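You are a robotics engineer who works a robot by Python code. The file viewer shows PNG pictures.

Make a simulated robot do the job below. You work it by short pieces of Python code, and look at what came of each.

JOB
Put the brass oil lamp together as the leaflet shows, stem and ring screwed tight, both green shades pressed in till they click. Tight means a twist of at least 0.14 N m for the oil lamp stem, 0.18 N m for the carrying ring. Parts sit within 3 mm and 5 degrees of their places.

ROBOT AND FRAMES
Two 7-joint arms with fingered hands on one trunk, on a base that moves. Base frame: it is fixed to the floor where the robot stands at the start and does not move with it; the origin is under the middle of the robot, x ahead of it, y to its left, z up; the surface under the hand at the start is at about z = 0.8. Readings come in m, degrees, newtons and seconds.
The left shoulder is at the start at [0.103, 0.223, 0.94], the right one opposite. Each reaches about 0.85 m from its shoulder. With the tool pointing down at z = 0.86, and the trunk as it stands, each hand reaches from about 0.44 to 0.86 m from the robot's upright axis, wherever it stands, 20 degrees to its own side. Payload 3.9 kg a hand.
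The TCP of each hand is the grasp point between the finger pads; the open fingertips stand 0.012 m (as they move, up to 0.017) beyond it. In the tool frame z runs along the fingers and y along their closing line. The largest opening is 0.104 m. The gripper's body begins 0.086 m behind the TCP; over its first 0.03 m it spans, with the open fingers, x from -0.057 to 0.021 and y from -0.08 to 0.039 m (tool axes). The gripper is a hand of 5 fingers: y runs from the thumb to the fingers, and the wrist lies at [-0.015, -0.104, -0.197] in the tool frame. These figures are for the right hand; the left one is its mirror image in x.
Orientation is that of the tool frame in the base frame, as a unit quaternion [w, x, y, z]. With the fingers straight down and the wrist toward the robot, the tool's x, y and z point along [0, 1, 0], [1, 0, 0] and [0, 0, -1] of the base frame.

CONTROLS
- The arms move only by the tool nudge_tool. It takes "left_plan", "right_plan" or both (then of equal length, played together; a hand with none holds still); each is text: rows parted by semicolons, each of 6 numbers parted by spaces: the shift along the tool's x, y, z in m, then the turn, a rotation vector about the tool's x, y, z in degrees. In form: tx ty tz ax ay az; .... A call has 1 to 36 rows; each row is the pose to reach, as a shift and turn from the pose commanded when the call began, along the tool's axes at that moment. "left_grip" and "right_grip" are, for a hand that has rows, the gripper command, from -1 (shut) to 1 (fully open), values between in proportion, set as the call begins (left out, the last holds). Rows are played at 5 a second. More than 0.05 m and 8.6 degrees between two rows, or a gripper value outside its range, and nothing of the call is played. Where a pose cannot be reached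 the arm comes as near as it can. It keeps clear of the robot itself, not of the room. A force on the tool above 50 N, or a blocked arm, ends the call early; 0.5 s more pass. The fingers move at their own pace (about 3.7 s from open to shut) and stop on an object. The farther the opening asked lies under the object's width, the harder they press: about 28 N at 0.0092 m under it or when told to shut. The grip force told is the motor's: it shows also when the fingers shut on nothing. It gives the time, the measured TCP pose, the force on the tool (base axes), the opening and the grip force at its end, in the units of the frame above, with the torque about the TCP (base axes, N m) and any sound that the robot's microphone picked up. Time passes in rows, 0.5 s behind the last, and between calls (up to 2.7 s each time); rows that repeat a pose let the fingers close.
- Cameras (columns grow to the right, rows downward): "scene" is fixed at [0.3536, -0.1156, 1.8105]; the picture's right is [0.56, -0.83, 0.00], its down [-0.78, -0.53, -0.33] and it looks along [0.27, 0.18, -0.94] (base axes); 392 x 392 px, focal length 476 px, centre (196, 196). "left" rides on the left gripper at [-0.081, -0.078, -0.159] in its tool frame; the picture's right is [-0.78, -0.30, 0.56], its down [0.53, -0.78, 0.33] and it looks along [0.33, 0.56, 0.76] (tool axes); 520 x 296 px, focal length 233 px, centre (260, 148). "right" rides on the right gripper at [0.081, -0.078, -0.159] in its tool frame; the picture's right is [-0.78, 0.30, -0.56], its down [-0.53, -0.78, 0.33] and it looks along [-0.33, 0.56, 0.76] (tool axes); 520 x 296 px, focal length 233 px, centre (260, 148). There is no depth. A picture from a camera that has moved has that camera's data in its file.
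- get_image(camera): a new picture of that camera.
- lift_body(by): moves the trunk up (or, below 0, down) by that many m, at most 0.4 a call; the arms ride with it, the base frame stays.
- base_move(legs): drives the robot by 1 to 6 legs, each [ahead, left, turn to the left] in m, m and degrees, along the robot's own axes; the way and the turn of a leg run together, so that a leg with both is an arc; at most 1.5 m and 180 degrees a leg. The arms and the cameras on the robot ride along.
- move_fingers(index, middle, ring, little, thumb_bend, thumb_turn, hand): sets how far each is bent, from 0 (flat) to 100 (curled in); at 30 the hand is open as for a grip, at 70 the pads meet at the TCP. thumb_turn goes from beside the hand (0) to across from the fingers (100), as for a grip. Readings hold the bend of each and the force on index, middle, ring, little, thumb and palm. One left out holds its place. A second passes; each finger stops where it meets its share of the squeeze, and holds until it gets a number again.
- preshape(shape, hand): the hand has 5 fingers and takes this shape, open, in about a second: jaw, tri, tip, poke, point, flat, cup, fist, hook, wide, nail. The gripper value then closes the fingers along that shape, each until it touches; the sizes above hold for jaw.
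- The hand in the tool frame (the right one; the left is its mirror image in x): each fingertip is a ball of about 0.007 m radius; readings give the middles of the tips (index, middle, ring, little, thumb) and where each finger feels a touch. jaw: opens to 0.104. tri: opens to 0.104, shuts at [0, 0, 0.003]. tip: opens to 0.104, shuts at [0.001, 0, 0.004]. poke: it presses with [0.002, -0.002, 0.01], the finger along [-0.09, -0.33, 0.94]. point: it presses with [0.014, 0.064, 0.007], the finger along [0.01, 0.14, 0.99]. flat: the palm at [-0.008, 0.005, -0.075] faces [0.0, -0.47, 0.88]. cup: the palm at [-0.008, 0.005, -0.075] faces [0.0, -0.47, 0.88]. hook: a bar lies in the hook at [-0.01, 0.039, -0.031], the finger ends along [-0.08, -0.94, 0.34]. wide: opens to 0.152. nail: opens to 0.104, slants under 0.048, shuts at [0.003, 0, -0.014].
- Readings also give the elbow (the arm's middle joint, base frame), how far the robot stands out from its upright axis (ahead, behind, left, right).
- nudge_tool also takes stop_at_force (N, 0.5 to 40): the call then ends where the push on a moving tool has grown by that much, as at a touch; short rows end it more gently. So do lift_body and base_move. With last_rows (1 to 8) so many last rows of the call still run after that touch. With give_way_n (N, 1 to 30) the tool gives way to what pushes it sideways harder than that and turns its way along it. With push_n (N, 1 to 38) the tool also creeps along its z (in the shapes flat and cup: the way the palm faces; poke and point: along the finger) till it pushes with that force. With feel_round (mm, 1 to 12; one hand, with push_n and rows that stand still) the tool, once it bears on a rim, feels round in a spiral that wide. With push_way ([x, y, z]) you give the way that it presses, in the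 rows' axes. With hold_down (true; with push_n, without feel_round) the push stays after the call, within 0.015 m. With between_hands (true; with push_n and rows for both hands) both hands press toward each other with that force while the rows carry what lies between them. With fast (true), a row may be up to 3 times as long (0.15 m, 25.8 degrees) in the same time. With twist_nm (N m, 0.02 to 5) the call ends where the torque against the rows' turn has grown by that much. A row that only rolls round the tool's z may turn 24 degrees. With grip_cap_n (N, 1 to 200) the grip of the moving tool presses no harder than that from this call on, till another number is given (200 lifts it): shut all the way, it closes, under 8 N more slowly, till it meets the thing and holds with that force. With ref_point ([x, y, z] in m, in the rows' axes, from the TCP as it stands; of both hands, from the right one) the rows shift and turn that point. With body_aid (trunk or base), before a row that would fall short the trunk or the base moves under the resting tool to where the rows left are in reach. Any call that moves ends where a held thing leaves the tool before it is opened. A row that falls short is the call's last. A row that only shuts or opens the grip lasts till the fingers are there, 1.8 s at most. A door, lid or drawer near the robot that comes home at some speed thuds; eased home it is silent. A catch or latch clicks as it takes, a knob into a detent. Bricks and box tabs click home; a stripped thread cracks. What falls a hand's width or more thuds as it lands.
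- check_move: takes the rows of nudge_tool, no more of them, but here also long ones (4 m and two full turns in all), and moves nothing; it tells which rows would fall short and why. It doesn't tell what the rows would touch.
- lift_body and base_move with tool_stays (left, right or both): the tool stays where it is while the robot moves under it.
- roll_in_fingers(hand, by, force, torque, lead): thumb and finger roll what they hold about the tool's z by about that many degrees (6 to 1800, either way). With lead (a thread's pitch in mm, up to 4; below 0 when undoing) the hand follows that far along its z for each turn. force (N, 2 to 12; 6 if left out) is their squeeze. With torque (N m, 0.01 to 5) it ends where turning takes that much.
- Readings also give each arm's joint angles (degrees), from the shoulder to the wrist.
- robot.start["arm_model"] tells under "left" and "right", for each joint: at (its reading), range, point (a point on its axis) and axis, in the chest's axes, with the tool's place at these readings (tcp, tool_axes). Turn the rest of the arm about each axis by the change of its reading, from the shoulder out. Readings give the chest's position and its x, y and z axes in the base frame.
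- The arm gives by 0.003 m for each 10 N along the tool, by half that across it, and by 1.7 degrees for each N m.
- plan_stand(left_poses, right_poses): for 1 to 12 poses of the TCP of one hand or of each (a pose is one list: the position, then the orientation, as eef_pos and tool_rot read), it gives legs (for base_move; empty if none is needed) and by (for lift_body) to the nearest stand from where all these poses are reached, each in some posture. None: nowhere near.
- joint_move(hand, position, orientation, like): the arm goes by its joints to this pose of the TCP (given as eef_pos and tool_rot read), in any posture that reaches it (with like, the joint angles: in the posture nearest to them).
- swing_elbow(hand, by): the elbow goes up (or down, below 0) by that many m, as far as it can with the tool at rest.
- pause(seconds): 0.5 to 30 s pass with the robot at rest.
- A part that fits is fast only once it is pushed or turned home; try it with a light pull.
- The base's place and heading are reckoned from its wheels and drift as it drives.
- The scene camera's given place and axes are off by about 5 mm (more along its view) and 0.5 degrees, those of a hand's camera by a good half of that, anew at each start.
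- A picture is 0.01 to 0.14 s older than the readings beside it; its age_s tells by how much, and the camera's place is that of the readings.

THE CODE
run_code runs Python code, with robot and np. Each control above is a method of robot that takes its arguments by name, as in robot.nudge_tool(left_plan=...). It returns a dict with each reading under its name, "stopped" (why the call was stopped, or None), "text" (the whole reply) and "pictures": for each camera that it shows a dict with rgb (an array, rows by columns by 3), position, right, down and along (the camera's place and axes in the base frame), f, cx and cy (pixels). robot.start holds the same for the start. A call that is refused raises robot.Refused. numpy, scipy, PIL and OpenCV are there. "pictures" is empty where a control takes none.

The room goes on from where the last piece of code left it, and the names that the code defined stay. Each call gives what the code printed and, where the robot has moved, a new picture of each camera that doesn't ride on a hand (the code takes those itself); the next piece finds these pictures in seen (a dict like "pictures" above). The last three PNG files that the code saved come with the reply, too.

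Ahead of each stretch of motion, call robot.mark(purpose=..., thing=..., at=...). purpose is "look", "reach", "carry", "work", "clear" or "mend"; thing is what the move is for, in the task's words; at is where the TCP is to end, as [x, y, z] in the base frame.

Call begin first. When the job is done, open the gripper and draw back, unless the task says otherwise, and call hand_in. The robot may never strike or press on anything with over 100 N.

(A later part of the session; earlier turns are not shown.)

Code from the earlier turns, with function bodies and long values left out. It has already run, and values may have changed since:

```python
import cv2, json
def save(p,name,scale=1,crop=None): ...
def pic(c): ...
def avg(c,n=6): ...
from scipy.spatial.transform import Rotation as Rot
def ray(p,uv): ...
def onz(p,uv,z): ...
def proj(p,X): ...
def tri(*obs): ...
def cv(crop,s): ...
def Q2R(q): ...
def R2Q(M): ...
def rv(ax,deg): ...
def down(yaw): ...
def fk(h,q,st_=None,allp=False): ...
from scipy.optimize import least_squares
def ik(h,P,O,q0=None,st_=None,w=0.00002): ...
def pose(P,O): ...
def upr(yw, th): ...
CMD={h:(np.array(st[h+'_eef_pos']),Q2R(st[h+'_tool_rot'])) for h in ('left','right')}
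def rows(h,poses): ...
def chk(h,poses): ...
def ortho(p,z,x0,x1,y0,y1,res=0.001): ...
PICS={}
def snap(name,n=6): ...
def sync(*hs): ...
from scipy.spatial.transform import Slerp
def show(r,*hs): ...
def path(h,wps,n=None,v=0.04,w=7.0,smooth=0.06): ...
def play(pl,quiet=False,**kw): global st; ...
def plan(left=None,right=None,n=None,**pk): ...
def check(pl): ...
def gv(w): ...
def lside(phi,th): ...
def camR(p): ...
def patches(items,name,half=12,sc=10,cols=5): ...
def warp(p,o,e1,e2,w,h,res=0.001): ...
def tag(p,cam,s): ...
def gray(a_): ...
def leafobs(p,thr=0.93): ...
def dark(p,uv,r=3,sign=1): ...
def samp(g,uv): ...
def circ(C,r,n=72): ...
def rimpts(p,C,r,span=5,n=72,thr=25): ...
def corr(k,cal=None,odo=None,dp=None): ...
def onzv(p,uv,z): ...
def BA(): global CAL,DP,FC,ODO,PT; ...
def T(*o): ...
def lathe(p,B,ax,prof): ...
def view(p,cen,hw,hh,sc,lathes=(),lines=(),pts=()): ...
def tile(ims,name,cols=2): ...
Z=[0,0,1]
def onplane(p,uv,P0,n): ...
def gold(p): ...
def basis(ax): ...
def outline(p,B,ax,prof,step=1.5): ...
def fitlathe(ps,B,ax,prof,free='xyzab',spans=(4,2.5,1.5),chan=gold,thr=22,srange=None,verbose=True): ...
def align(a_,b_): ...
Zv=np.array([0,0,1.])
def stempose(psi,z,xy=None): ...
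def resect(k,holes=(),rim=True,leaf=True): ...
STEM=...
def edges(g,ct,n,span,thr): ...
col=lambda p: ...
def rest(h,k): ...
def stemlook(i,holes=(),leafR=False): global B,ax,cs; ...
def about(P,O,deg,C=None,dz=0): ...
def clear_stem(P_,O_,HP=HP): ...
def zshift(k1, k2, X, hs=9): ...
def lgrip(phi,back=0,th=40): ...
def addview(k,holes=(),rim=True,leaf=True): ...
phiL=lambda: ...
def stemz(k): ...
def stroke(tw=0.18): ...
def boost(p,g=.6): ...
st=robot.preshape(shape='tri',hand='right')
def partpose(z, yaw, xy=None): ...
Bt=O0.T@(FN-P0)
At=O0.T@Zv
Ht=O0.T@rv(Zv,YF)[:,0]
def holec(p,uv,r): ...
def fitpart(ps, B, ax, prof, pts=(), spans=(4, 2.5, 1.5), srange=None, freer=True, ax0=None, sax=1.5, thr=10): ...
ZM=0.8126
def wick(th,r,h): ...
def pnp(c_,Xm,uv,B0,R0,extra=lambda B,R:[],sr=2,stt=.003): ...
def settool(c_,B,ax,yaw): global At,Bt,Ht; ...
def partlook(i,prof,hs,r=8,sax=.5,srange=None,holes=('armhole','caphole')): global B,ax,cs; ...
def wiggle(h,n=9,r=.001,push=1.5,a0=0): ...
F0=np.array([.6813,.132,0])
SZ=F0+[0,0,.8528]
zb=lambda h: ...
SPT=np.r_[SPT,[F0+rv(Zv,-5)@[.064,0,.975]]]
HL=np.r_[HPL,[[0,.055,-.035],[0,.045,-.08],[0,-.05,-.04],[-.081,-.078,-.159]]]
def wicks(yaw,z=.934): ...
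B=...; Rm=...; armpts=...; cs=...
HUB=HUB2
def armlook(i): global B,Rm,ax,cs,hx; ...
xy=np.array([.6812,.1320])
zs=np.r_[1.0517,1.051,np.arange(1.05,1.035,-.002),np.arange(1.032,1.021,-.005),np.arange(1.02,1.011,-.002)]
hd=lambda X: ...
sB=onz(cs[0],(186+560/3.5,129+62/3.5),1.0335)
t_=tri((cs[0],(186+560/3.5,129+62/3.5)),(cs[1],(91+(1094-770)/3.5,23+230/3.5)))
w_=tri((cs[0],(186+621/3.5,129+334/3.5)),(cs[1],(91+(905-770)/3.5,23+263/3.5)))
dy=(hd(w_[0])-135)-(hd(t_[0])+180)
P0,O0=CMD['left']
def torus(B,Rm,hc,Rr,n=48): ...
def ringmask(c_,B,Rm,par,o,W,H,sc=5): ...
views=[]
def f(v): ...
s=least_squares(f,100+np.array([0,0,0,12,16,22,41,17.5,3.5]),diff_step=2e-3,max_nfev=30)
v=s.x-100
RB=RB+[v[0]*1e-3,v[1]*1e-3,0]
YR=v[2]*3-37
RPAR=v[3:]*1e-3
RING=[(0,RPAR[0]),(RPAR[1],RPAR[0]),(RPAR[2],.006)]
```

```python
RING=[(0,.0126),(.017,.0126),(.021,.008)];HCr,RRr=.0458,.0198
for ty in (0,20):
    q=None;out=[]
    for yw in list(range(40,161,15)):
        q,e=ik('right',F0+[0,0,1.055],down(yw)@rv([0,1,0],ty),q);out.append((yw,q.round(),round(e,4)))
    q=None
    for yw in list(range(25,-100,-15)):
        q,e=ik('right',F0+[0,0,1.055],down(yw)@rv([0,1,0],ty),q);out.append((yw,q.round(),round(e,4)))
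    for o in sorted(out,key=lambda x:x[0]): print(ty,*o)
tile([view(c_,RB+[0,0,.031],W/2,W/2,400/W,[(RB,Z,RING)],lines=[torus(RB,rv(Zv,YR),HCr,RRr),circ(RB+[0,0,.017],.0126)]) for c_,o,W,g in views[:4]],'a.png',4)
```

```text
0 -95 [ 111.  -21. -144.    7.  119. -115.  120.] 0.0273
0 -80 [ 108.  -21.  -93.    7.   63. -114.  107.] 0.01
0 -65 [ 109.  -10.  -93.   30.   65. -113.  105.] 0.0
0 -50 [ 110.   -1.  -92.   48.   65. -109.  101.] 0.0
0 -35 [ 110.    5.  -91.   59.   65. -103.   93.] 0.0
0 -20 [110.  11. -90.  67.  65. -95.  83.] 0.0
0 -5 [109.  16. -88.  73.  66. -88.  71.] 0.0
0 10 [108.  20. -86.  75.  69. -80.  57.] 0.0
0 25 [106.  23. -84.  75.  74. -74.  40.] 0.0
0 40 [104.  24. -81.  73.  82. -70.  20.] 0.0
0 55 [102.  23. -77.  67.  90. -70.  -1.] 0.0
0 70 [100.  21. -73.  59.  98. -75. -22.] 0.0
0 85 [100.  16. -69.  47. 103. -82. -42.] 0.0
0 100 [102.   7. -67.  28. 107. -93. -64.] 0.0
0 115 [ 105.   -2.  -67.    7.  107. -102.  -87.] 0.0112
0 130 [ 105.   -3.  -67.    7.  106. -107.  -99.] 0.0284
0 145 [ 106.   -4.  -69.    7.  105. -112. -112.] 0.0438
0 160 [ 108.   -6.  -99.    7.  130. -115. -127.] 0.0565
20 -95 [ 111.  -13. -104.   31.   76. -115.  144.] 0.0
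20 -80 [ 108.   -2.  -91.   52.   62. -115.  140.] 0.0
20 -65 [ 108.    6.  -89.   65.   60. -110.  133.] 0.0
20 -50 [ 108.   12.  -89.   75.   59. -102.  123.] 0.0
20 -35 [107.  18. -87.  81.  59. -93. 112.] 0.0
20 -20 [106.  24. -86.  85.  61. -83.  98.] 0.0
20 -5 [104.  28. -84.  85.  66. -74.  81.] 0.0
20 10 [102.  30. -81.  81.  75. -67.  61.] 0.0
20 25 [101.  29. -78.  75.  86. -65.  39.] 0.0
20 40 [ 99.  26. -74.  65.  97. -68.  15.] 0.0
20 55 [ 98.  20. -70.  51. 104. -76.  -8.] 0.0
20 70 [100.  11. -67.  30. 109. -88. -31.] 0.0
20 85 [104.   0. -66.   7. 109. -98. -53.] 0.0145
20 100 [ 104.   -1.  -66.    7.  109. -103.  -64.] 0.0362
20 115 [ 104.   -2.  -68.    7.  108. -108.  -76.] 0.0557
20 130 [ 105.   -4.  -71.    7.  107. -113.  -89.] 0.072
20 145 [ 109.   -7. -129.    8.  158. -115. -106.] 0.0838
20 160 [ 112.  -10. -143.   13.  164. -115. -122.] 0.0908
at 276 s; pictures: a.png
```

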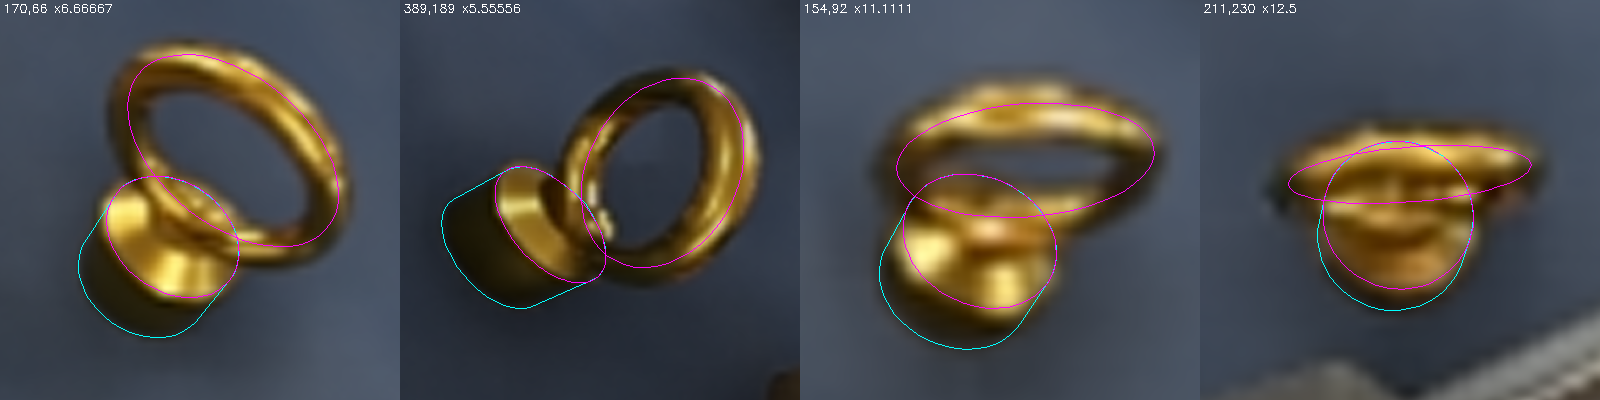

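```python
rest('left','L47');rest('right','R47');P0,O0=CMD['left']
OLw=lside(-68,12);PLw=F0+[0,0,.95]-0.145*OLw[:,2]
TY=18
def rgrip(yaw,B,up=0):
    O=down(yaw)@rv([0,1,0],TY);return np.array(B)+[0,0,.0112+up]-O@[0,0,.0037],O
PRg,ORg=rgrip(YR+90,RB)
pl=plan(left=[(P0+[0,0,.03],O0),(P0+[-.02,.04,.045],O0),(PLw+[.01,-.02,.06],Slerp([0,1],Rot.from_matrix([O0,OLw]))(.6).as_matrix()),(PLw,OLw)],right=[(PRg+[.02,.005,.11],ORg),(PRg+[0,0,.075],ORg)],n=20,smooth=.04)
AP=F0+np.array([[r_*np.cos(np.radians(40)),r_*np.sin(np.radians(40)),1.027] for r_ in np.arange(-.075,.076,.01)]);OBST=np.r_[AP,SPT,[F0+[0,0,1.05]]]
print([round(np.linalg.norm((p[0]+HL@p[1].T)[:,None]-OBST,axis=2).min(),3) for p in pl['left']])
robot.mark(purpose='clear',thing='cross arm for the shades',at=PLw.tolist())
if check(pl):
    play({'left':[(P0,O0)]},left_grip=gv(.05))
    robot.mark(purpose='reach',thing='carrying ring',at=PRg.tolist())
    if st['left_gripper_width']>.035:
        play(pl,right_grip=gv(.042))
        snap('L48');snap('R48');snap('S48');cs=[resect('L48',[]),resect('R48',[]),corr('S48')]
        tile([view(cs[1],RB+[0,0,.03],110,70,3.5,[(RB,Z,RING)],lines=[torus(RB,rv(Zv,YR),HCr,RRr)]),view(cs[2],F0+[0,0,1.0],77,49,5,pts=np.r_[wicks(40,.9335),armpts(F0+[0,0,1.0155],rv(Zv,40))])],'a.png');save(PICS['L48'],'l.png',2.5)
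```

```text
[np.float64(0.032), np.float64(0.029), np.float64(0.02), np.float64(0.02), np.float64(0.029), np.float64(0.036), np.float64(0.044), np.float64(0.053), np.float64(0.063), np.float64(0.07), np.float64(0.077), np.float64(0.078), np.float64(0.077), np.float64(0.074), np.float64(0.073), np.float64(0.075), np.float64(0.076), np.float64(0.078), np.float64(0.08), np.float64(0.08)]
20 rows: every row is in reach
t 278.2 stopped: None
  >> left joints allow a turn about the tool's z of: [20.0, -20.0]
  left pos [0.6808, 0.1322, 1.0305] F [0.7, 0.6, 0.1] T [-0.03, -0.04, -0.03] w 0.0498 g 0.0 ff [0.0, 0.0, 0.0, 0.0, 0.0, 0.0] bend [51.0, 51.0, 96.0, 97.0, 50.0, 100.0] q [120.2, 0.9, -123.9, 50.3, -34.6, 49.6, 154.6]
    left_mean force [-0.01, 0.03, 0.2]
    left joints allow a turn about the tool's z of [20.0, -20.0]
   off left [-0.0002 -0.0002 -0.0032] [-0.11  0.02 -0.03]
t 283.6 stopped: None
  >> left joints allow a turn about the tool's z of: [140.0, -40.0]
  >> right joints allow a turn about the tool's z of: [170.0, -160.0]
  left pos [0.6285, 0.2628, 0.9773] F [0.5, -0.7, -0.1] T [0.01, 0.0, 0.02] w 0.0498 g 0.1 ff [0.0, 0.1, 0.1, 0.0, 0.0, 0.1] bend [50.0, 51.0, 95.0, 96.0, 50.0, 100.0] q [71.2, 50.1, -79.4, 100.8, 9.7, -10.5, 148.3]
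    left joints allow a turn about the tool's z of [140.0, -40.0]
  right pos [0.5819, -0.0468, 0.9011] F [0.1, 0.7, -0.3] T [-0.03, -0.03, 0.03] w 0.0418 g 0.0 ff [0.0, 0.1, 0.1, 0.0, 0.0, 0.1] bend [53.0, 54.0, 95.0, 96.0, 53.0, 100.0] q [78.6, 64.9, -76.0, 104.6, 92.1, -51.5, 14.7]
    right joints allow a turn about the tool's z of [170.0, -160.0]
   off left [ 0.0003 -0.0007 -0.0028] [-0.47 -0.04  0.09]
   off right [-0.0006  0.0011 -0.0012] [-0.16  0.31 -0.01]
L48 16 30  resect L48 [ 0.31  0.03  1.7  -0.05 -0.07  0.06] mad 0.20
R48 7 67  resect R48 [-0.77 -0.25 -0.73 -0.1   0.03  0.03] mad 0.27
at 284 s; pictures: scene, a.png, l.png
```

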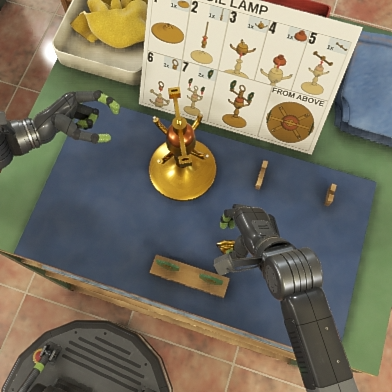

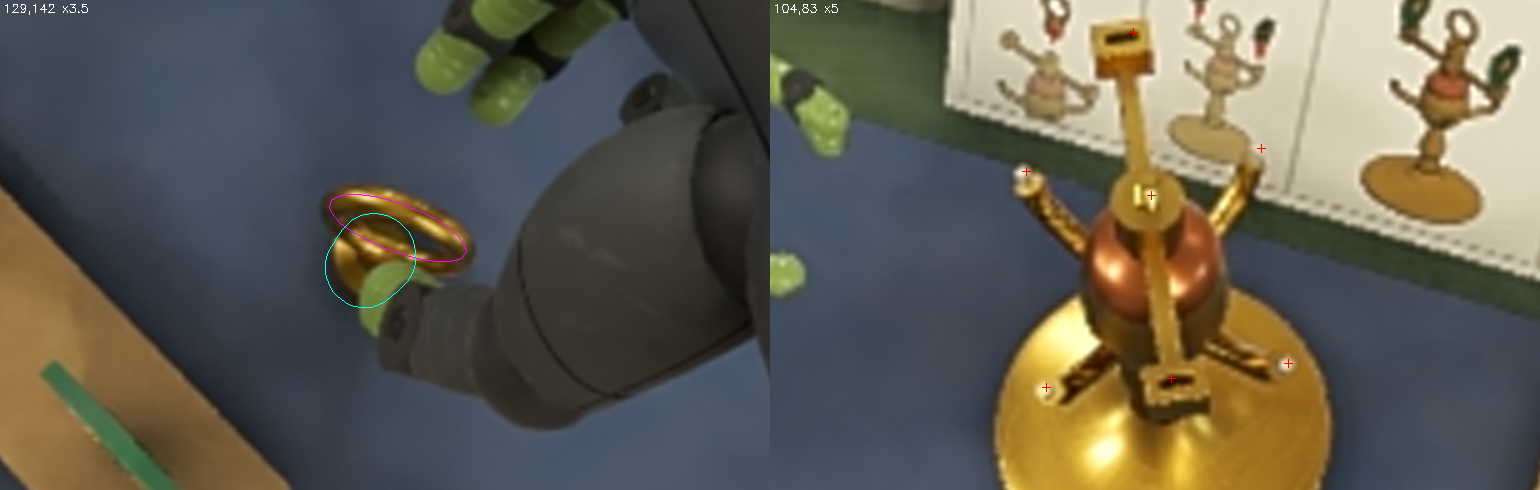

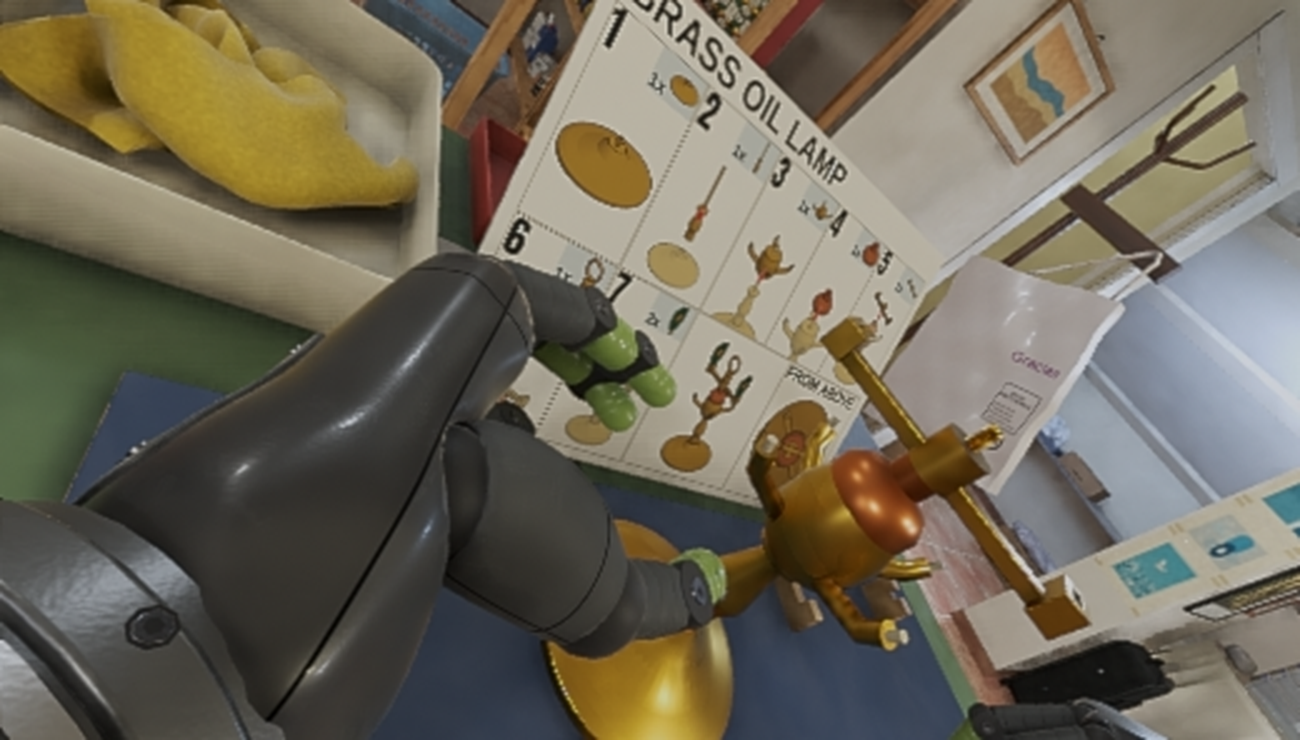

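```python
rest('right','R48');rest('left','L48')
play(plan(right=[(PRg+[0,0,.0005],ORg)],n=7))
snap('R49');c_=resect('R49',[]);print(c_['tP'],PRg,c_['tO'].T@(RB+[0,0,.0112]-c_['tP']))
rest('right','R49')
if np.linalg.norm(c_['tP']-PRg)<.003 and max(st['right_finger forces'])<3:
    play({'right':[(PRg,ORg)]*7},right_grip=-1,grip_cap_n=20);print(st['right_fingertips'])
snap('R50');c2=resect('R50',[])
tile([view(c3,RB+[0,0,.03],77,60,5,[(RB,Z,RING)],lines=[torus(RB,rv(Zv,YR),HCr,RRr)]) for c3 in (c_,c2)],'a.png')
```

```text
t 285.4 stopped: None
  >> right joints allow a turn about the tool's z of: [170.0, -160.0]
  right pos [0.5827, -0.0472, 0.8262] F [-1.2, 1.3, 2.1] T [0.07, -0.02, 0.04] w 0.0418 g 0.1 ff [0.1, 1.8, 0.0, 0.0, 0.1, 0.0] bend [53.0, 54.0, 95.0, 96.0, 53.0, 100.0] q [72.1, 63.5, -80.7, 101.5, 89.1, -41.4, 11.2]
    right_touch [None, [-0.0127, 0.026, 0.012], None, None, None]
    right joints allow a turn about the tool's z of [170.0, -160.0]
   off right [ 0.0002  0.0007 -0.0016] [ 0.21 -0.25 -0.02]
R49 1 58  resect R49 [-0.02  1.15  0.31 -0.22  0.06  0.05] mad 0.34
[ 0.5827 -0.0472  0.8279] [ 0.5825 -0.0479  0.8273] [-0.0006 -0.0005  0.0041]
t 287.3 stopped: None
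  >> right joints allow a turn about the tool's z of: [170.0, -160.0]
  right pos [0.5818, -0.0483, 0.8274] F [0.4, 1.9, 2.1] T [0.06, -0.07, 0.0] w 0.0209 g 20.4 ff [7.9, 8.4, 0.0, 0.0, 14.1, 0.1] bend [63.0, 63.0, 97.0, 98.0, 61.0, 100.0] q [72.0, 63.8, -80.6, 101.7, 89.0, -41.2, 11.1]
    right_mean force [2.12, 1.4, 3.35]
    right_touch [[0.0064, 0.0118, 0.0029], [-0.007, 0.0123, 0.0061], None, None, [0.0007, -0.0126, 0.002]]
    right joints allow a turn about the tool's z of [170.0, -160.0]
   off right [-0.0007 -0.0004  0.0001] [ 0.36 -0.45 -0.06]
[[0.0087, 0.0144, 0.0043], [-0.0089, 0.0156, 0.0054], [-0.0256, -0.007, -0.0585], [-0.0359, -0.0083, -0.0646], [0.0014, -0.0182, 0.0017]]
R50 1 58  resect R50 [ 0.26  0.34  0.22 -0.08  0.07  0.02] mad 0.33
at 287 s; pictures: scene, a.png
```

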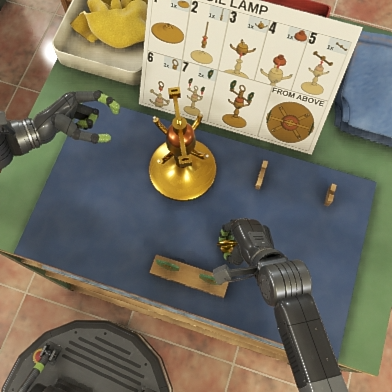

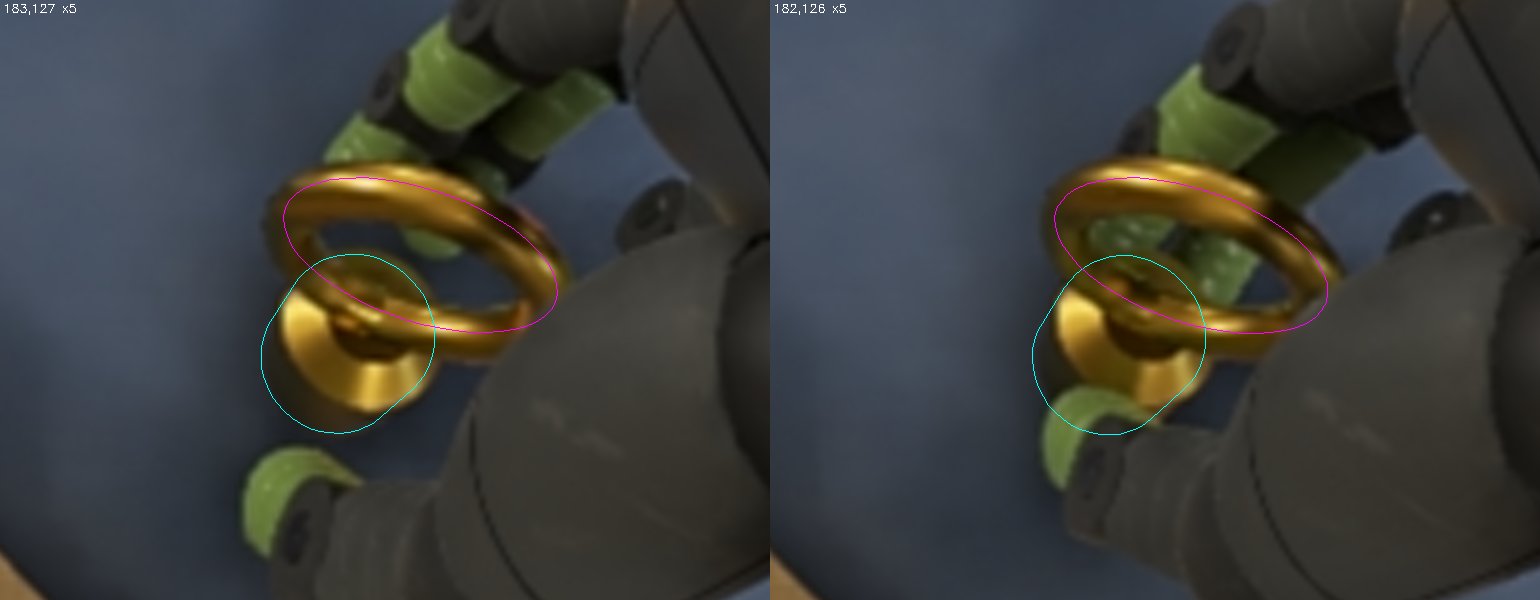

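```python
settool(c2,RB+[.0006,0,0],Zv,YR+180);rest('right','R50');P0,O0=CMD['right'];P1,O1=partpose(1.064,68)
robot.mark(purpose='carry',thing='carrying ring',at=partpose(1.042,68)[0].tolist())
sl=Slerp([0,1],Rot.from_matrix([O0,O1]))
pl=plan(right=[(P0+[0,0,.08],O0),(P1+[-.07,-.14,0.0],sl(.5).as_matrix()),(P1+[-.015,-.03,.01],O1),(P1,O1)],n=18,smooth=.05)
def fitring(cs,B,Rm,sr=3):
    D=[];gs=[col(p) for p in cs]
    for span in (4,2.5,1.5):
        D=[]
        for p,g in zip(cs,gs):
            X,ct,n=outline(p,B,Rm[:,2],RING);d,ok=edges(g,ct,n,span,10);ok&=((X-B)@Rm[:,2]<.0172);X,n,d=X[ok],n[ok],d[ok]
            t=np.radians(np.arange(-55,236,5));C=B+np.stack([RRr*np.cos(t),0*t,HCr+RRr*np.sin(t)],1)@Rm.T;tg=np.stack([-np.sin(t),0*t,np.cos(t)],1)@Rm.T
            for sg in (-1,1):
                m=sg*np.cross(tg,C-p['position']);m/=np.linalg.norm(m,axis=1)[:,None];Y=C+.0038*m;ct=proj(p,Y);t2=proj(p,Y+1e-4*tg)-ct;n2=np.stack([-t2[:,1],t2[:,0]],1);n2/=np.linalg.norm(n2,axis=1)[:,None];n2*=np.sign((n2*(ct-proj(p,C))).sum(1))[:,None]
                d2,ok=edges(g,ct,n2,span,10);ok&=(ct[:,0]<514)&(ct[:,1]>5);X=np.r_[X,Y[ok]];n=np.r_[n,n2[ok]];d=np.r_[d,d2[ok]]
            D.append((p,X,n,d))
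        def f(v): return np.concatenate([((proj(p,B+v[:3]+(X-B)@Rot.from_rotvec(v[3:]).as_matrix().T)-proj(p,X))*n).sum(1)-d for p,X,n,d in D]+[v[:3]*10,v[3:]/np.radians(sr)*.3])
        s=least_squares(f,np.zeros(6),loss='cauchy',f_scale=span/3,x_scale=.001);B=B+s.x[:3];Rm=Rot.from_rotvec(s.x[3:]).as_matrix()@Rm
    print('ring',B,Rm[:,2],'heading %.1f'%np.degrees(np.arctan2(Rm[1,0],Rm[0,0])),[len(d[1]) for d in D],'mad %.2f'%np.median(abs(s.fun)));return B,Rm
def held(c_):
    ax=c_['tO']@At;hx=c_['tO']@Ht;return c_['tP']+c_['tO']@Bt,np.stack([hx,np.cross(ax,hx),ax],1)
def ringlook(i,init=None):
    global cs,B,Rm
    snap('L%d'%i);snap('R%d'%i);cs=[resect('L%d'%i,[]),resect('R%d'%i,[])]
    B,Rm=init or held(cs[1]);print('pred',B,Rm[:,2]);B,Rm=fitring(cs,B,Rm)
    tile([view(c3,B+[0,0,.025],77,60,5,[(B,Rm[:,2],RING),(SZ,Z,STEM[7:])],lines=[torus(B,Rm,HCr,RRr)]) for c3 in cs],'a.png')
if check(pl):
    play(pl);ringlook(51)
```

```text
18 rows: every row is in reach
t 292.3 stopped: None
  >> right joints allow a turn about the tool's z of: [70.0, -140.0]
  right pos [0.6844, 0.1306, 1.0766] F [0.0, 0.5, -1.6] T [0.01, -0.02, -0.01] w 0.0171 g 19.8 ff [9.7, 8.5, 0.1, 0.1, 18.2, 0.0] bend [64.0, 63.0, 100.0, 100.0, 62.0, 100.0] q [106.2, 21.4, -81.3, 81.4, 60.7, -89.7, 95.6]
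    right_touch [[0.0069, 0.0118, 0.0037], [-0.0072, 0.012, 0.0049], None, None, [0.0001, -0.0117, 0.0024]]
    right joints allow a turn about the tool's z of [70.0, -140.0]
   off right [ 0.0038 -0.0005 -0.0029] [-0.02  0.47 -0.54]
L51 17 29  resect L51 [ 0.04  0.27  0.76 -0.1  -0.02  0.02] mad 0.24
R51 24 50  resect R51 [-0.27  0.04  0.4  -0.01 -0.02  0.08] mad 0.24
pred [0.6857 0.1305 1.0635] [ 0.0077 -0.0006  1.    ]
ring [0.686  0.1298 1.0601] [ 0.0207 -0.015   0.9997] heading 63.9 [108, 132] mad 0.40
at 292 s; pictures: scene, a.png
```

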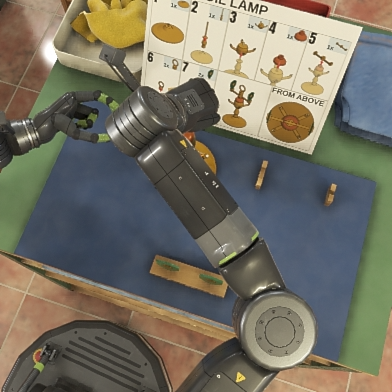

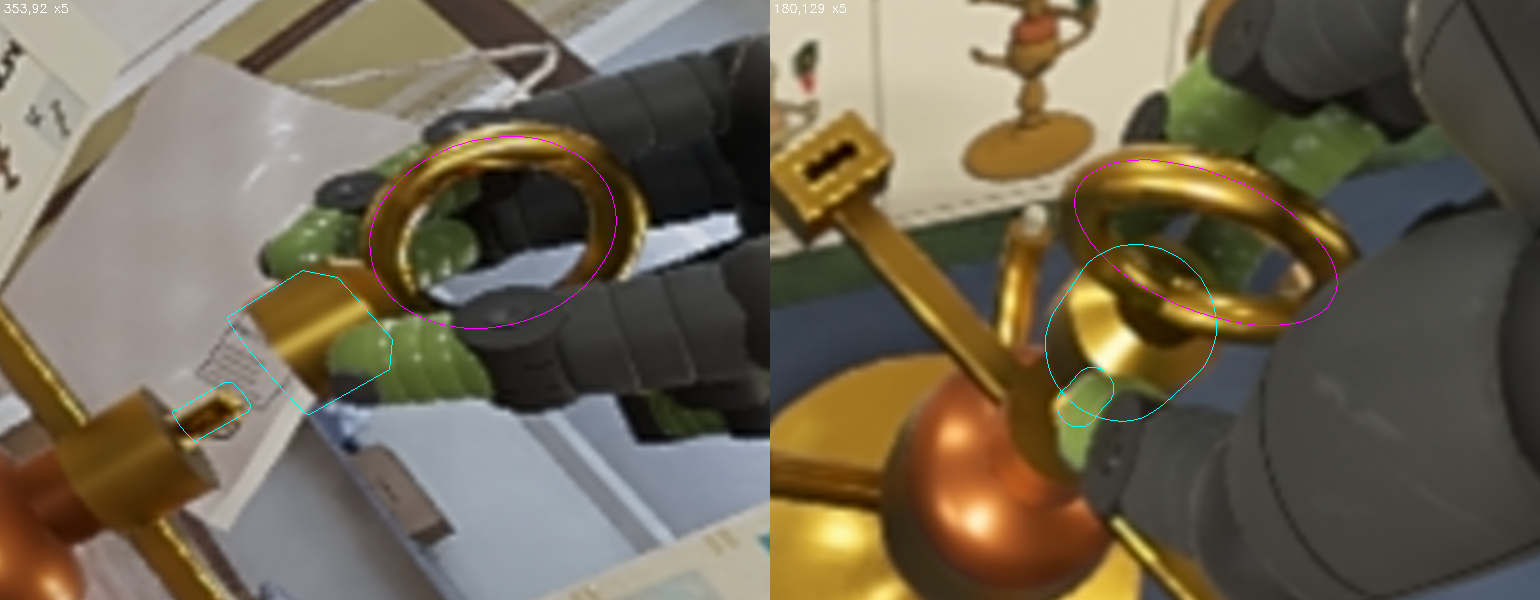

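```python
def brass(p):
    a_=p['rgb'];r_,g_,b_=a_[...,0],a_[...,1],a_[...,2]
    return 100*np.clip(((r_-b_)/(r_+15)-.15)/.4,0,1)*np.clip(((r_-g_)/(r_+15)+.1)/.15,0,1)
_col=col;col=brass
B,Rm=fitring(cs,*held(cs[1]));col=_col
tile([view(c3,B+[0,0,.025],77,60,5,[(B,Rm[:,2],RING),(SZ,Z,STEM[7:])],lines=[torus(B,Rm,HCr,RRr)]) for c3 in cs]+[view(dict(c3,rgb=2.5*np.repeat(brass(c3)[...,None],3,2)),B+[0,0,.025],77,60,5,[(B,Rm[:,2],RING),(SZ,Z,STEM[7:])],lines=[torus(B,Rm,HCr,RRr)]) for c3 in cs],'a.png')
```

```text
ring [0.6892 0.1283 1.06  ] [-0.0697 -0.0214  0.9973] heading 68.3 [79, 116] mad 0.46
at 292 s; pictures: a.png
```

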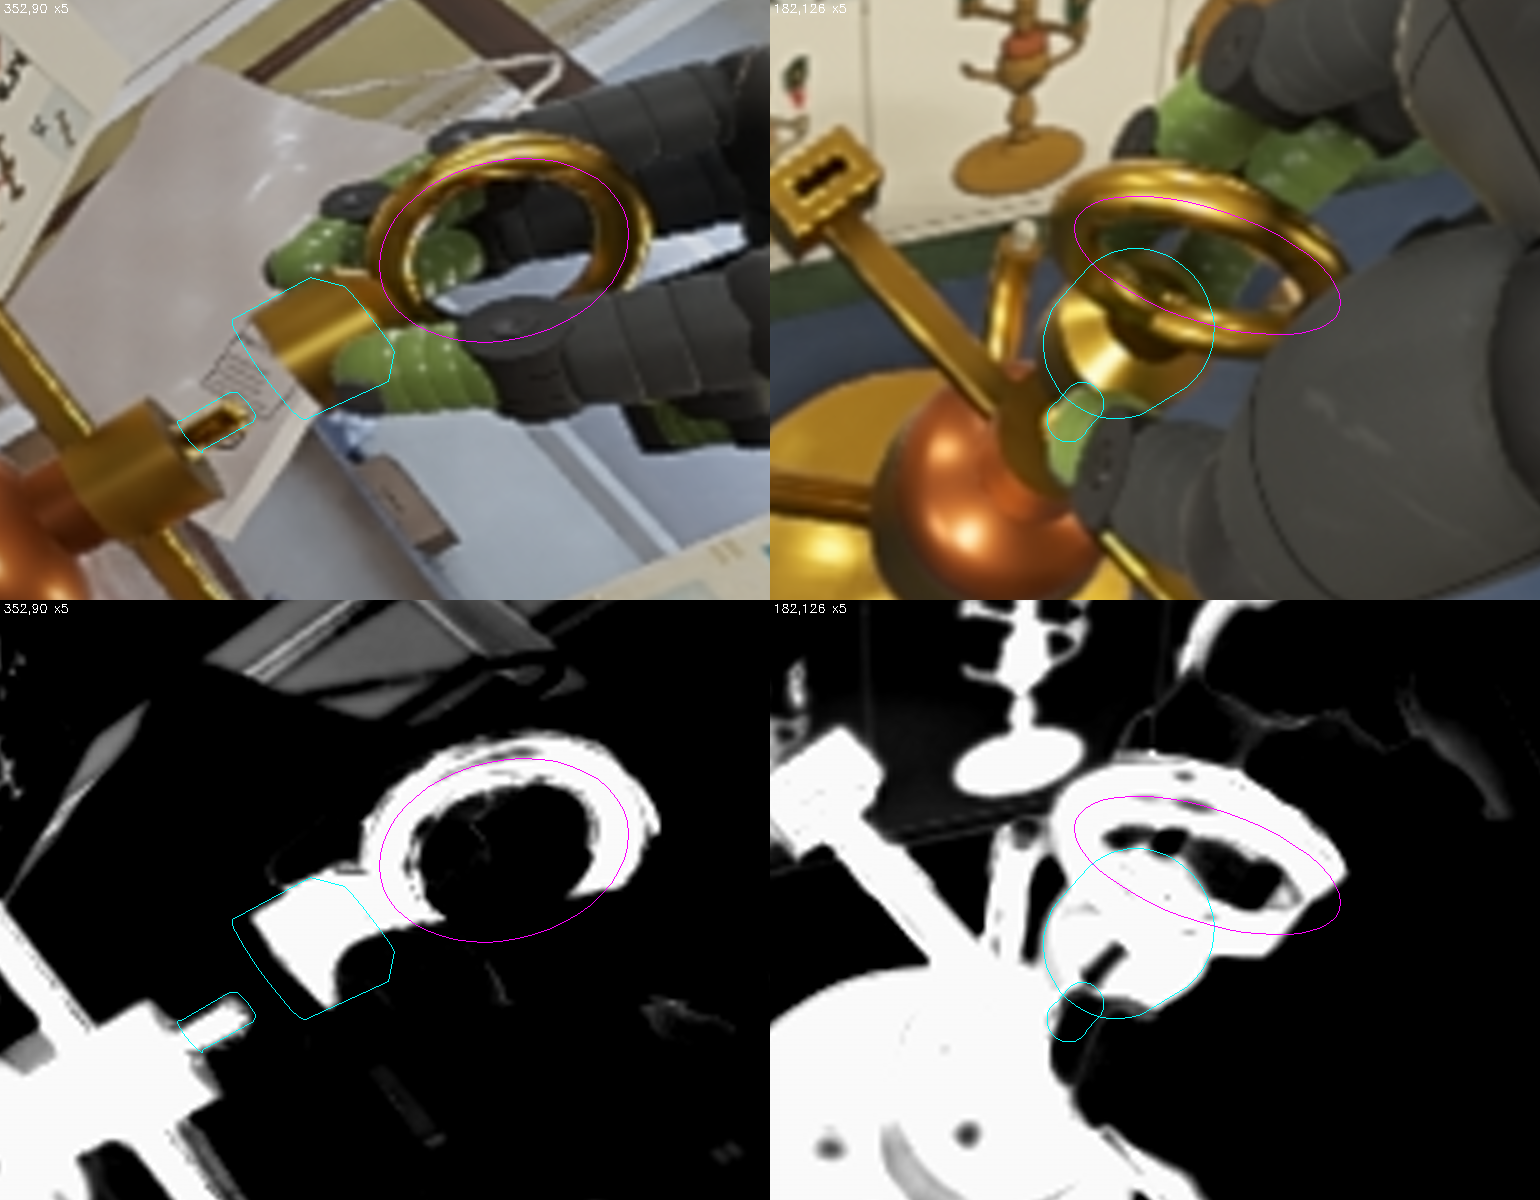

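```python
B,Rm=held(cs[1])
def ringedges(p,g,B,Rm,span):
    X,ct,n=outline(p,B,Rm[:,2],RING);d,ok=edges(g,ct,n,span,40);ok&=((X-B)@Rm[:,2]<.0172);X,n,d=X[ok],n[ok],d[ok]
    t=np.radians(np.arange(-55,236,5));C=B+np.stack([RRr*np.cos(t),0*t,HCr+RRr*np.sin(t)],1)@Rm.T;tg=np.stack([-np.sin(t),0*t,np.cos(t)],1)@Rm.T
    for sg in (-1,1):
        m=sg*np.cross(tg,C-p['position']);m/=np.linalg.norm(m,axis=1)[:,None];Y=C+RT*m;ct=proj(p,Y);t2=proj(p,Y+1e-4*tg)-ct;n2=np.stack([-t2[:,1],t2[:,0]],1);n2/=np.linalg.norm(n2,axis=1)[:,None];n2*=np.sign((n2*(ct-proj(p,C))).sum(1))[:,None]
        d2,ok=edges(g,ct,n2,span,40);ok&=(ct[:,0]<514)&(ct[:,1]>5);X=np.r_[X,Y[ok]];n=np.r_[n,n2[ok]];d=np.r_[d,d2[ok]]
    return X,n,d
RT=.0038
for p in cs: print(ringedges(p,brass(p),B,Rm,4)[2].round(1))
tile([view(c3,B+[0,0,.025],77,60,5,[(B,Rm[:,2],RING),(SZ,Z,STEM[7:])],lines=[torus(B,Rm,HCr,RRr)]) for c3 in cs],'a.png')
```

```text
[-0.  -0.   0.1  0.6  1.  -0.2 -0.3 -0.3 -0.2 -0.3 -1.2 -1.2 -1.2 -1.2 -1.1 -0.7 -0.8 -0.7 -0.8 -0.9 -0.9 -1.1 -1.  -1.  -1.5 -1.4 -1.2 -1.1 -0.6 -0.3  0.3
  0.9  3.   2.9  3.3  3.5  3.8  3.8  2.7  2.4  3.8  3.   1.9  0.5 -0.2 -0.6 -1.1  1.3  1.1  1.6  0.7 -1.2 -0.2 -0.9 -1.2 -1.6 -2.3 -2.1 -1.7 -2.1 -2.4 -3.4
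 -3.8 -3.2 -3.5 -3.6 -3.5 -2.8 -2.4 -1.6 -1.3 -3.6 -3.7 -2.9 -2.6 -2.4 -2.1 -2.7]
[ 0.8  1.2  3.8  0.5  0.1  0.4  0.2 -0.  -0.2 -0.2 -0.5 -0.7 -0.8 -0.4 -1.1 -0.5 -0.2  0.2  0.6  0.7  0.9  0.8  1.   2.9  1.8  2.2  2.2  2.7  2.8  2.   1.
  0.9  2.3  1.8  0.8  0.8  1.3  1.3  3.9  3.9  3.9  3.8  3.3 -3.1  3.6  3.4  2.8  3.1  3.6  3.7  1.5  1.3  1.1  1.1  1.2  1.2  1.1  1.   0.7  0.7  0.8  0.8
  3.3  3.4  2.8 -1.  -0.6 -0.9 -0.9 -0.8 -0.1 -0.6 -1.6 -2.1 -2.1 -3.5 -3.7 -3.8 -3.6 -3.5 -3.7 -0.9 -0.6 -1.3 -0.9 -1.2 -1.3 -0.9 -0.5 -1.4 -1.9 -2.1 -2.4
 -2.  -2.2 -2.7 -2.2 -2.1 -1.8 -1.9 -2.2 -3.7 -2.4 -0.8 -0.2 -0.2 -0.1  0.1]
at 292 s; pictures: a.png
```

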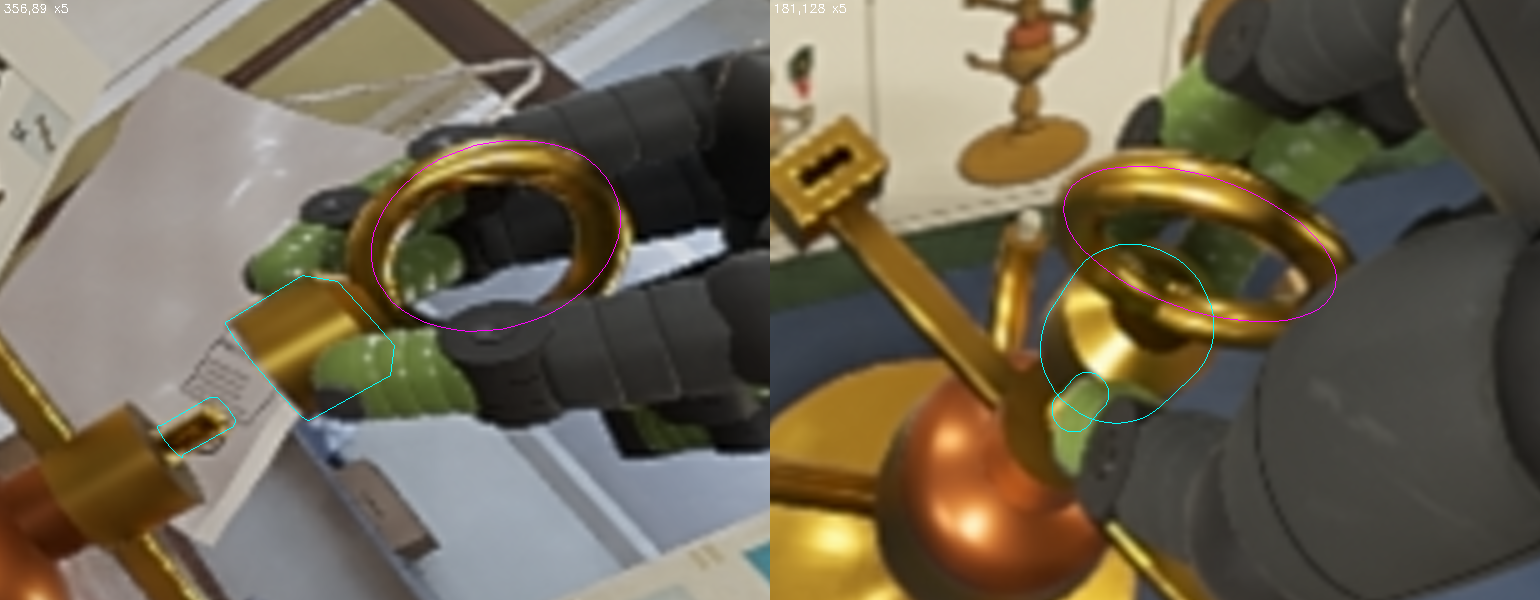

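```python
def fitring(cs,B,Rm,shape=False,upright=False,spans=(4,3,2,1.5),fixxy=False):
    global HCr,RRr,RT
    gs=[brass(p) for p in cs]
    for span in spans:
        D=[]
        for p,g in zip(cs,gs):
            X,n,d=ringedges(p,g,B,Rm,span);Xl=(X-B)@Rm;tor=Xl[:,2]>.0175
            rad=(Xl-[0,0,HCr])*[1,0,1];rad/=np.linalg.norm(rad,axis=1)[:,None];m=(Xl-[0,0,HCr]-RRr*rad)/RT;rb=Xl*[1,1,0]/RING[0][1]
            D.append((p,Xl,n,proj(p,X)+d[:,None]*n,tor[:,None],rad,m,rb))
        def f(v):
            R2=Rot.from_rotvec(v[3:6]*.03).as_matrix()@Rm;w=v*1e-3
            r=[np.where(tor[:,0],1,2)*((proj(p,B+w[:3]+(Xl+tor*([0,0,w[6]]+w[7]*rad+w[8]*m)+(~tor)*rb*w[9])@R2.T)-uv)*n).sum(1) for p,Xl,n,uv,tor,rad,m,rb in D]
            return np.concatenate(r+[v*.2])
        idx=[i for i in range(10) if not((i in(3,4) and upright) or (i in(6,7) and not shape) or (i in(0,1) and fixxy))]
        def ex(u): v=np.zeros(10);v[idx]=u;return v
        s=least_squares(lambda u:f(ex(u)),np.zeros(len(idx)),loss='soft_l1',f_scale=.5);v=ex(s.x);B=B+v[:3]*1e-3;Rm=Rot.from_rotvec(v[3:6]*.03).as_matrix()@Rm
        if shape: HCr+=v[6]*1e-3;RRr+=v[7]*1e-3;RT+=v[8]*1e-3
    print('ring',B,Rm[:,2],'heading %.1f'%np.degrees(np.arctan2(Rm[1,0],Rm[0,0])),[len(d[1]) for d in D],'mad %.2f'%np.median(abs(s.fun)),'shape',np.r_[HCr,RRr,RT],v[8:].round(2));return B,Rm
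cm=[corr(k) for k in ('R49','R27','L24','R48')];Bm,Rmm=fitring(cm,RB,rv(Zv,YR),shape=True,upright=True)
B,Rm=fitring(cs,*held(cs[1]))
tile([view(c3,B+[0,0,.025],77,60,5,[(B,Rm[:,2],RING),(SZ,Z,STEM[7:])],lines=[torus(B,Rm,HCr,RRr)]) for c3 in cs]+[view(c3,Bm+[0,0,.025],77,60,5,[(Bm,Z,RING)],lines=[torus(Bm,Rmm,HCr,RRr)]) for c3 in cm[::2]],'a.png')
```

```text
ring [ 0.582  -0.0472  0.8149] [0. 0. 1.] heading -52.6 [140, 149, 146, 80] mad 0.46 shape [0.0417 0.0186 0.0034] [ 0.   -0.14]
ring [0.687  0.1298 1.0642] [-0.0229 -0.04    0.9989] heading 68.4 [84, 112] mad 0.49 shape [0.0417 0.0186 0.0034] [0.44 0.08]
at 292 s; pictures: a.png
```

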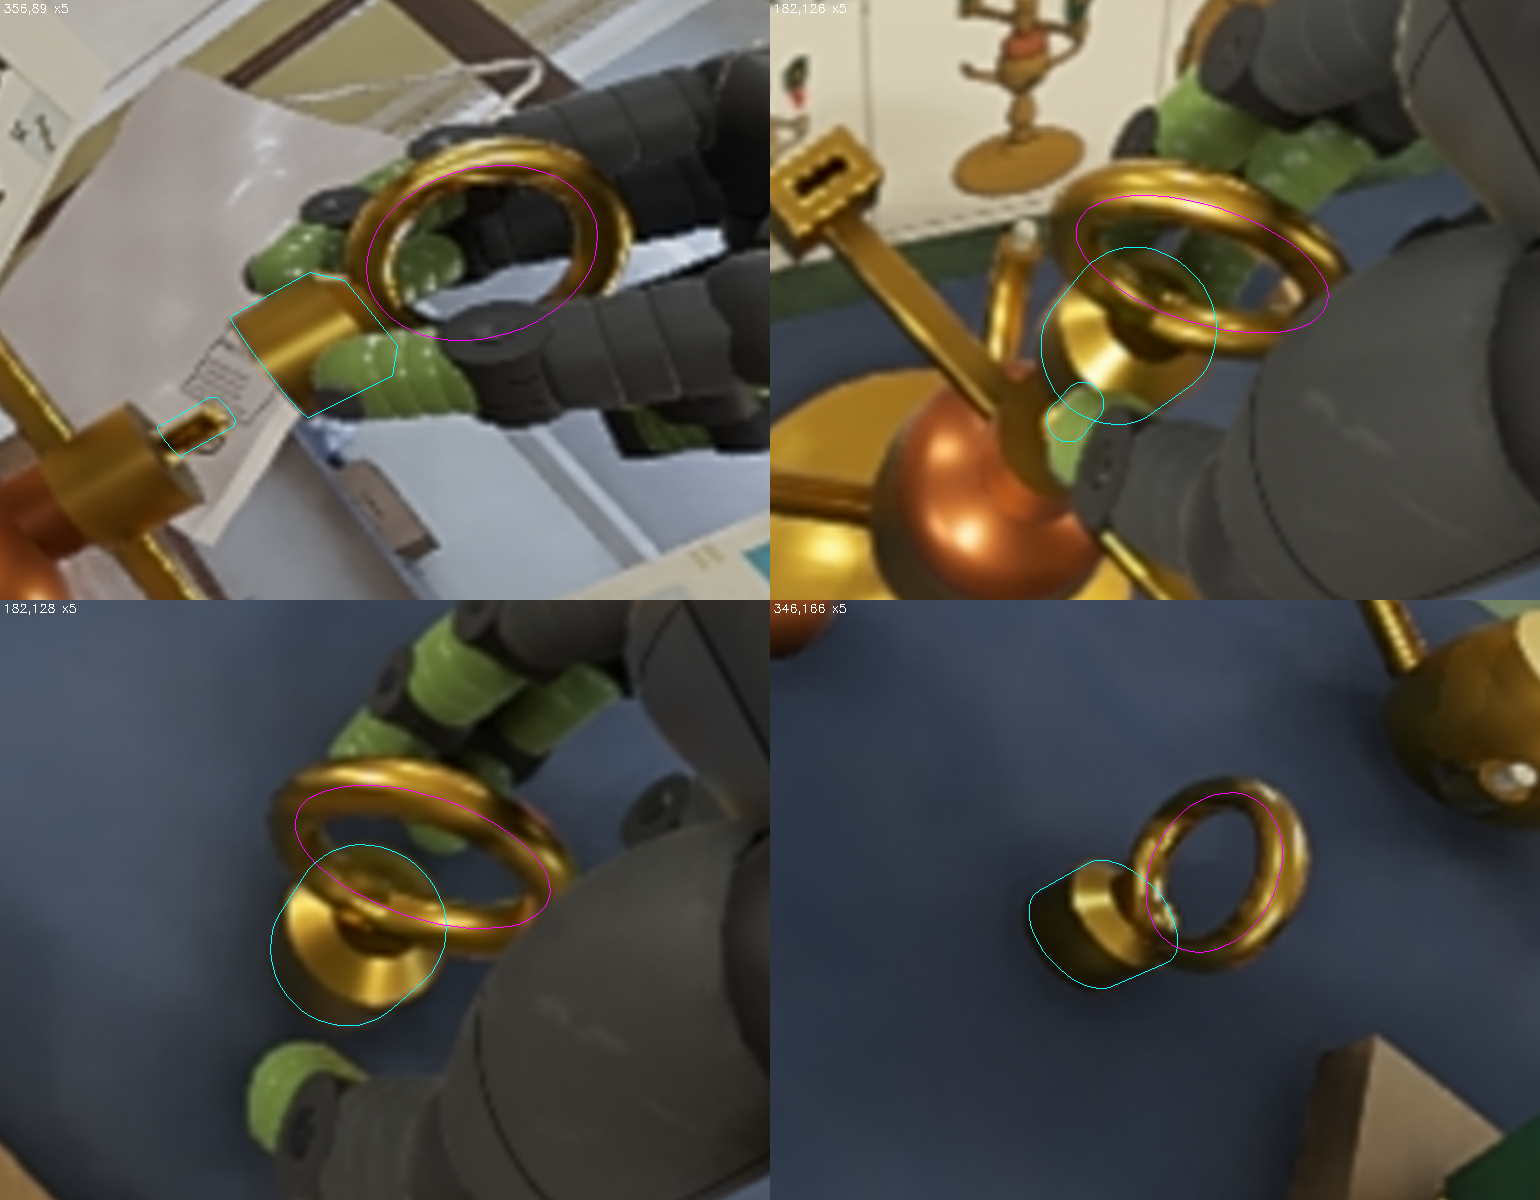

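```python
B,Rm=fitring(cs,B,Rm,shape=True)
Bh,_=fitlathe(cs[:1],F0+[0,0,1.0155],Z,HUB,free='xz',spans=(2,1.5),chan=brass,thr=40)
Bs,_=fitlathe(cs[:1],SZ,Z,STEM[7:],free='xz',spans=(2,1.5),chan=brass,thr=40,srange=[[(.189,.2)]])
tile([view(c3,B+[0,0,.018],64,50,6,[(B,Rm[:,2],RING),(SZ,Z,STEM[7:]),(F0+[0,0,1.0155],Z,HUB)],lines=[torus(B,Rm,HCr,RRr),B+circ([0,0,.017],.0126)@Rm.T]) for c3 in cs]+[view(PICS[k],(260,185),64,50,6) for k in ('R50','R51')],'a.png')
```

```text
ring [0.6871 0.1298 1.0641] [-0.0273 -0.0488  0.9984] heading 68.1 [100, 116] mad 0.48 shape [0.042  0.019  0.0042] [0.06 0.07]
fit [0.6801 0.132  1.0147] [0. 0. 1.] n [25] mad 0.41
fit [0.6807 0.132  0.8513] [0. 0. 1.] n [17] mad 0.43
at 292 s; pictures: a.png
```

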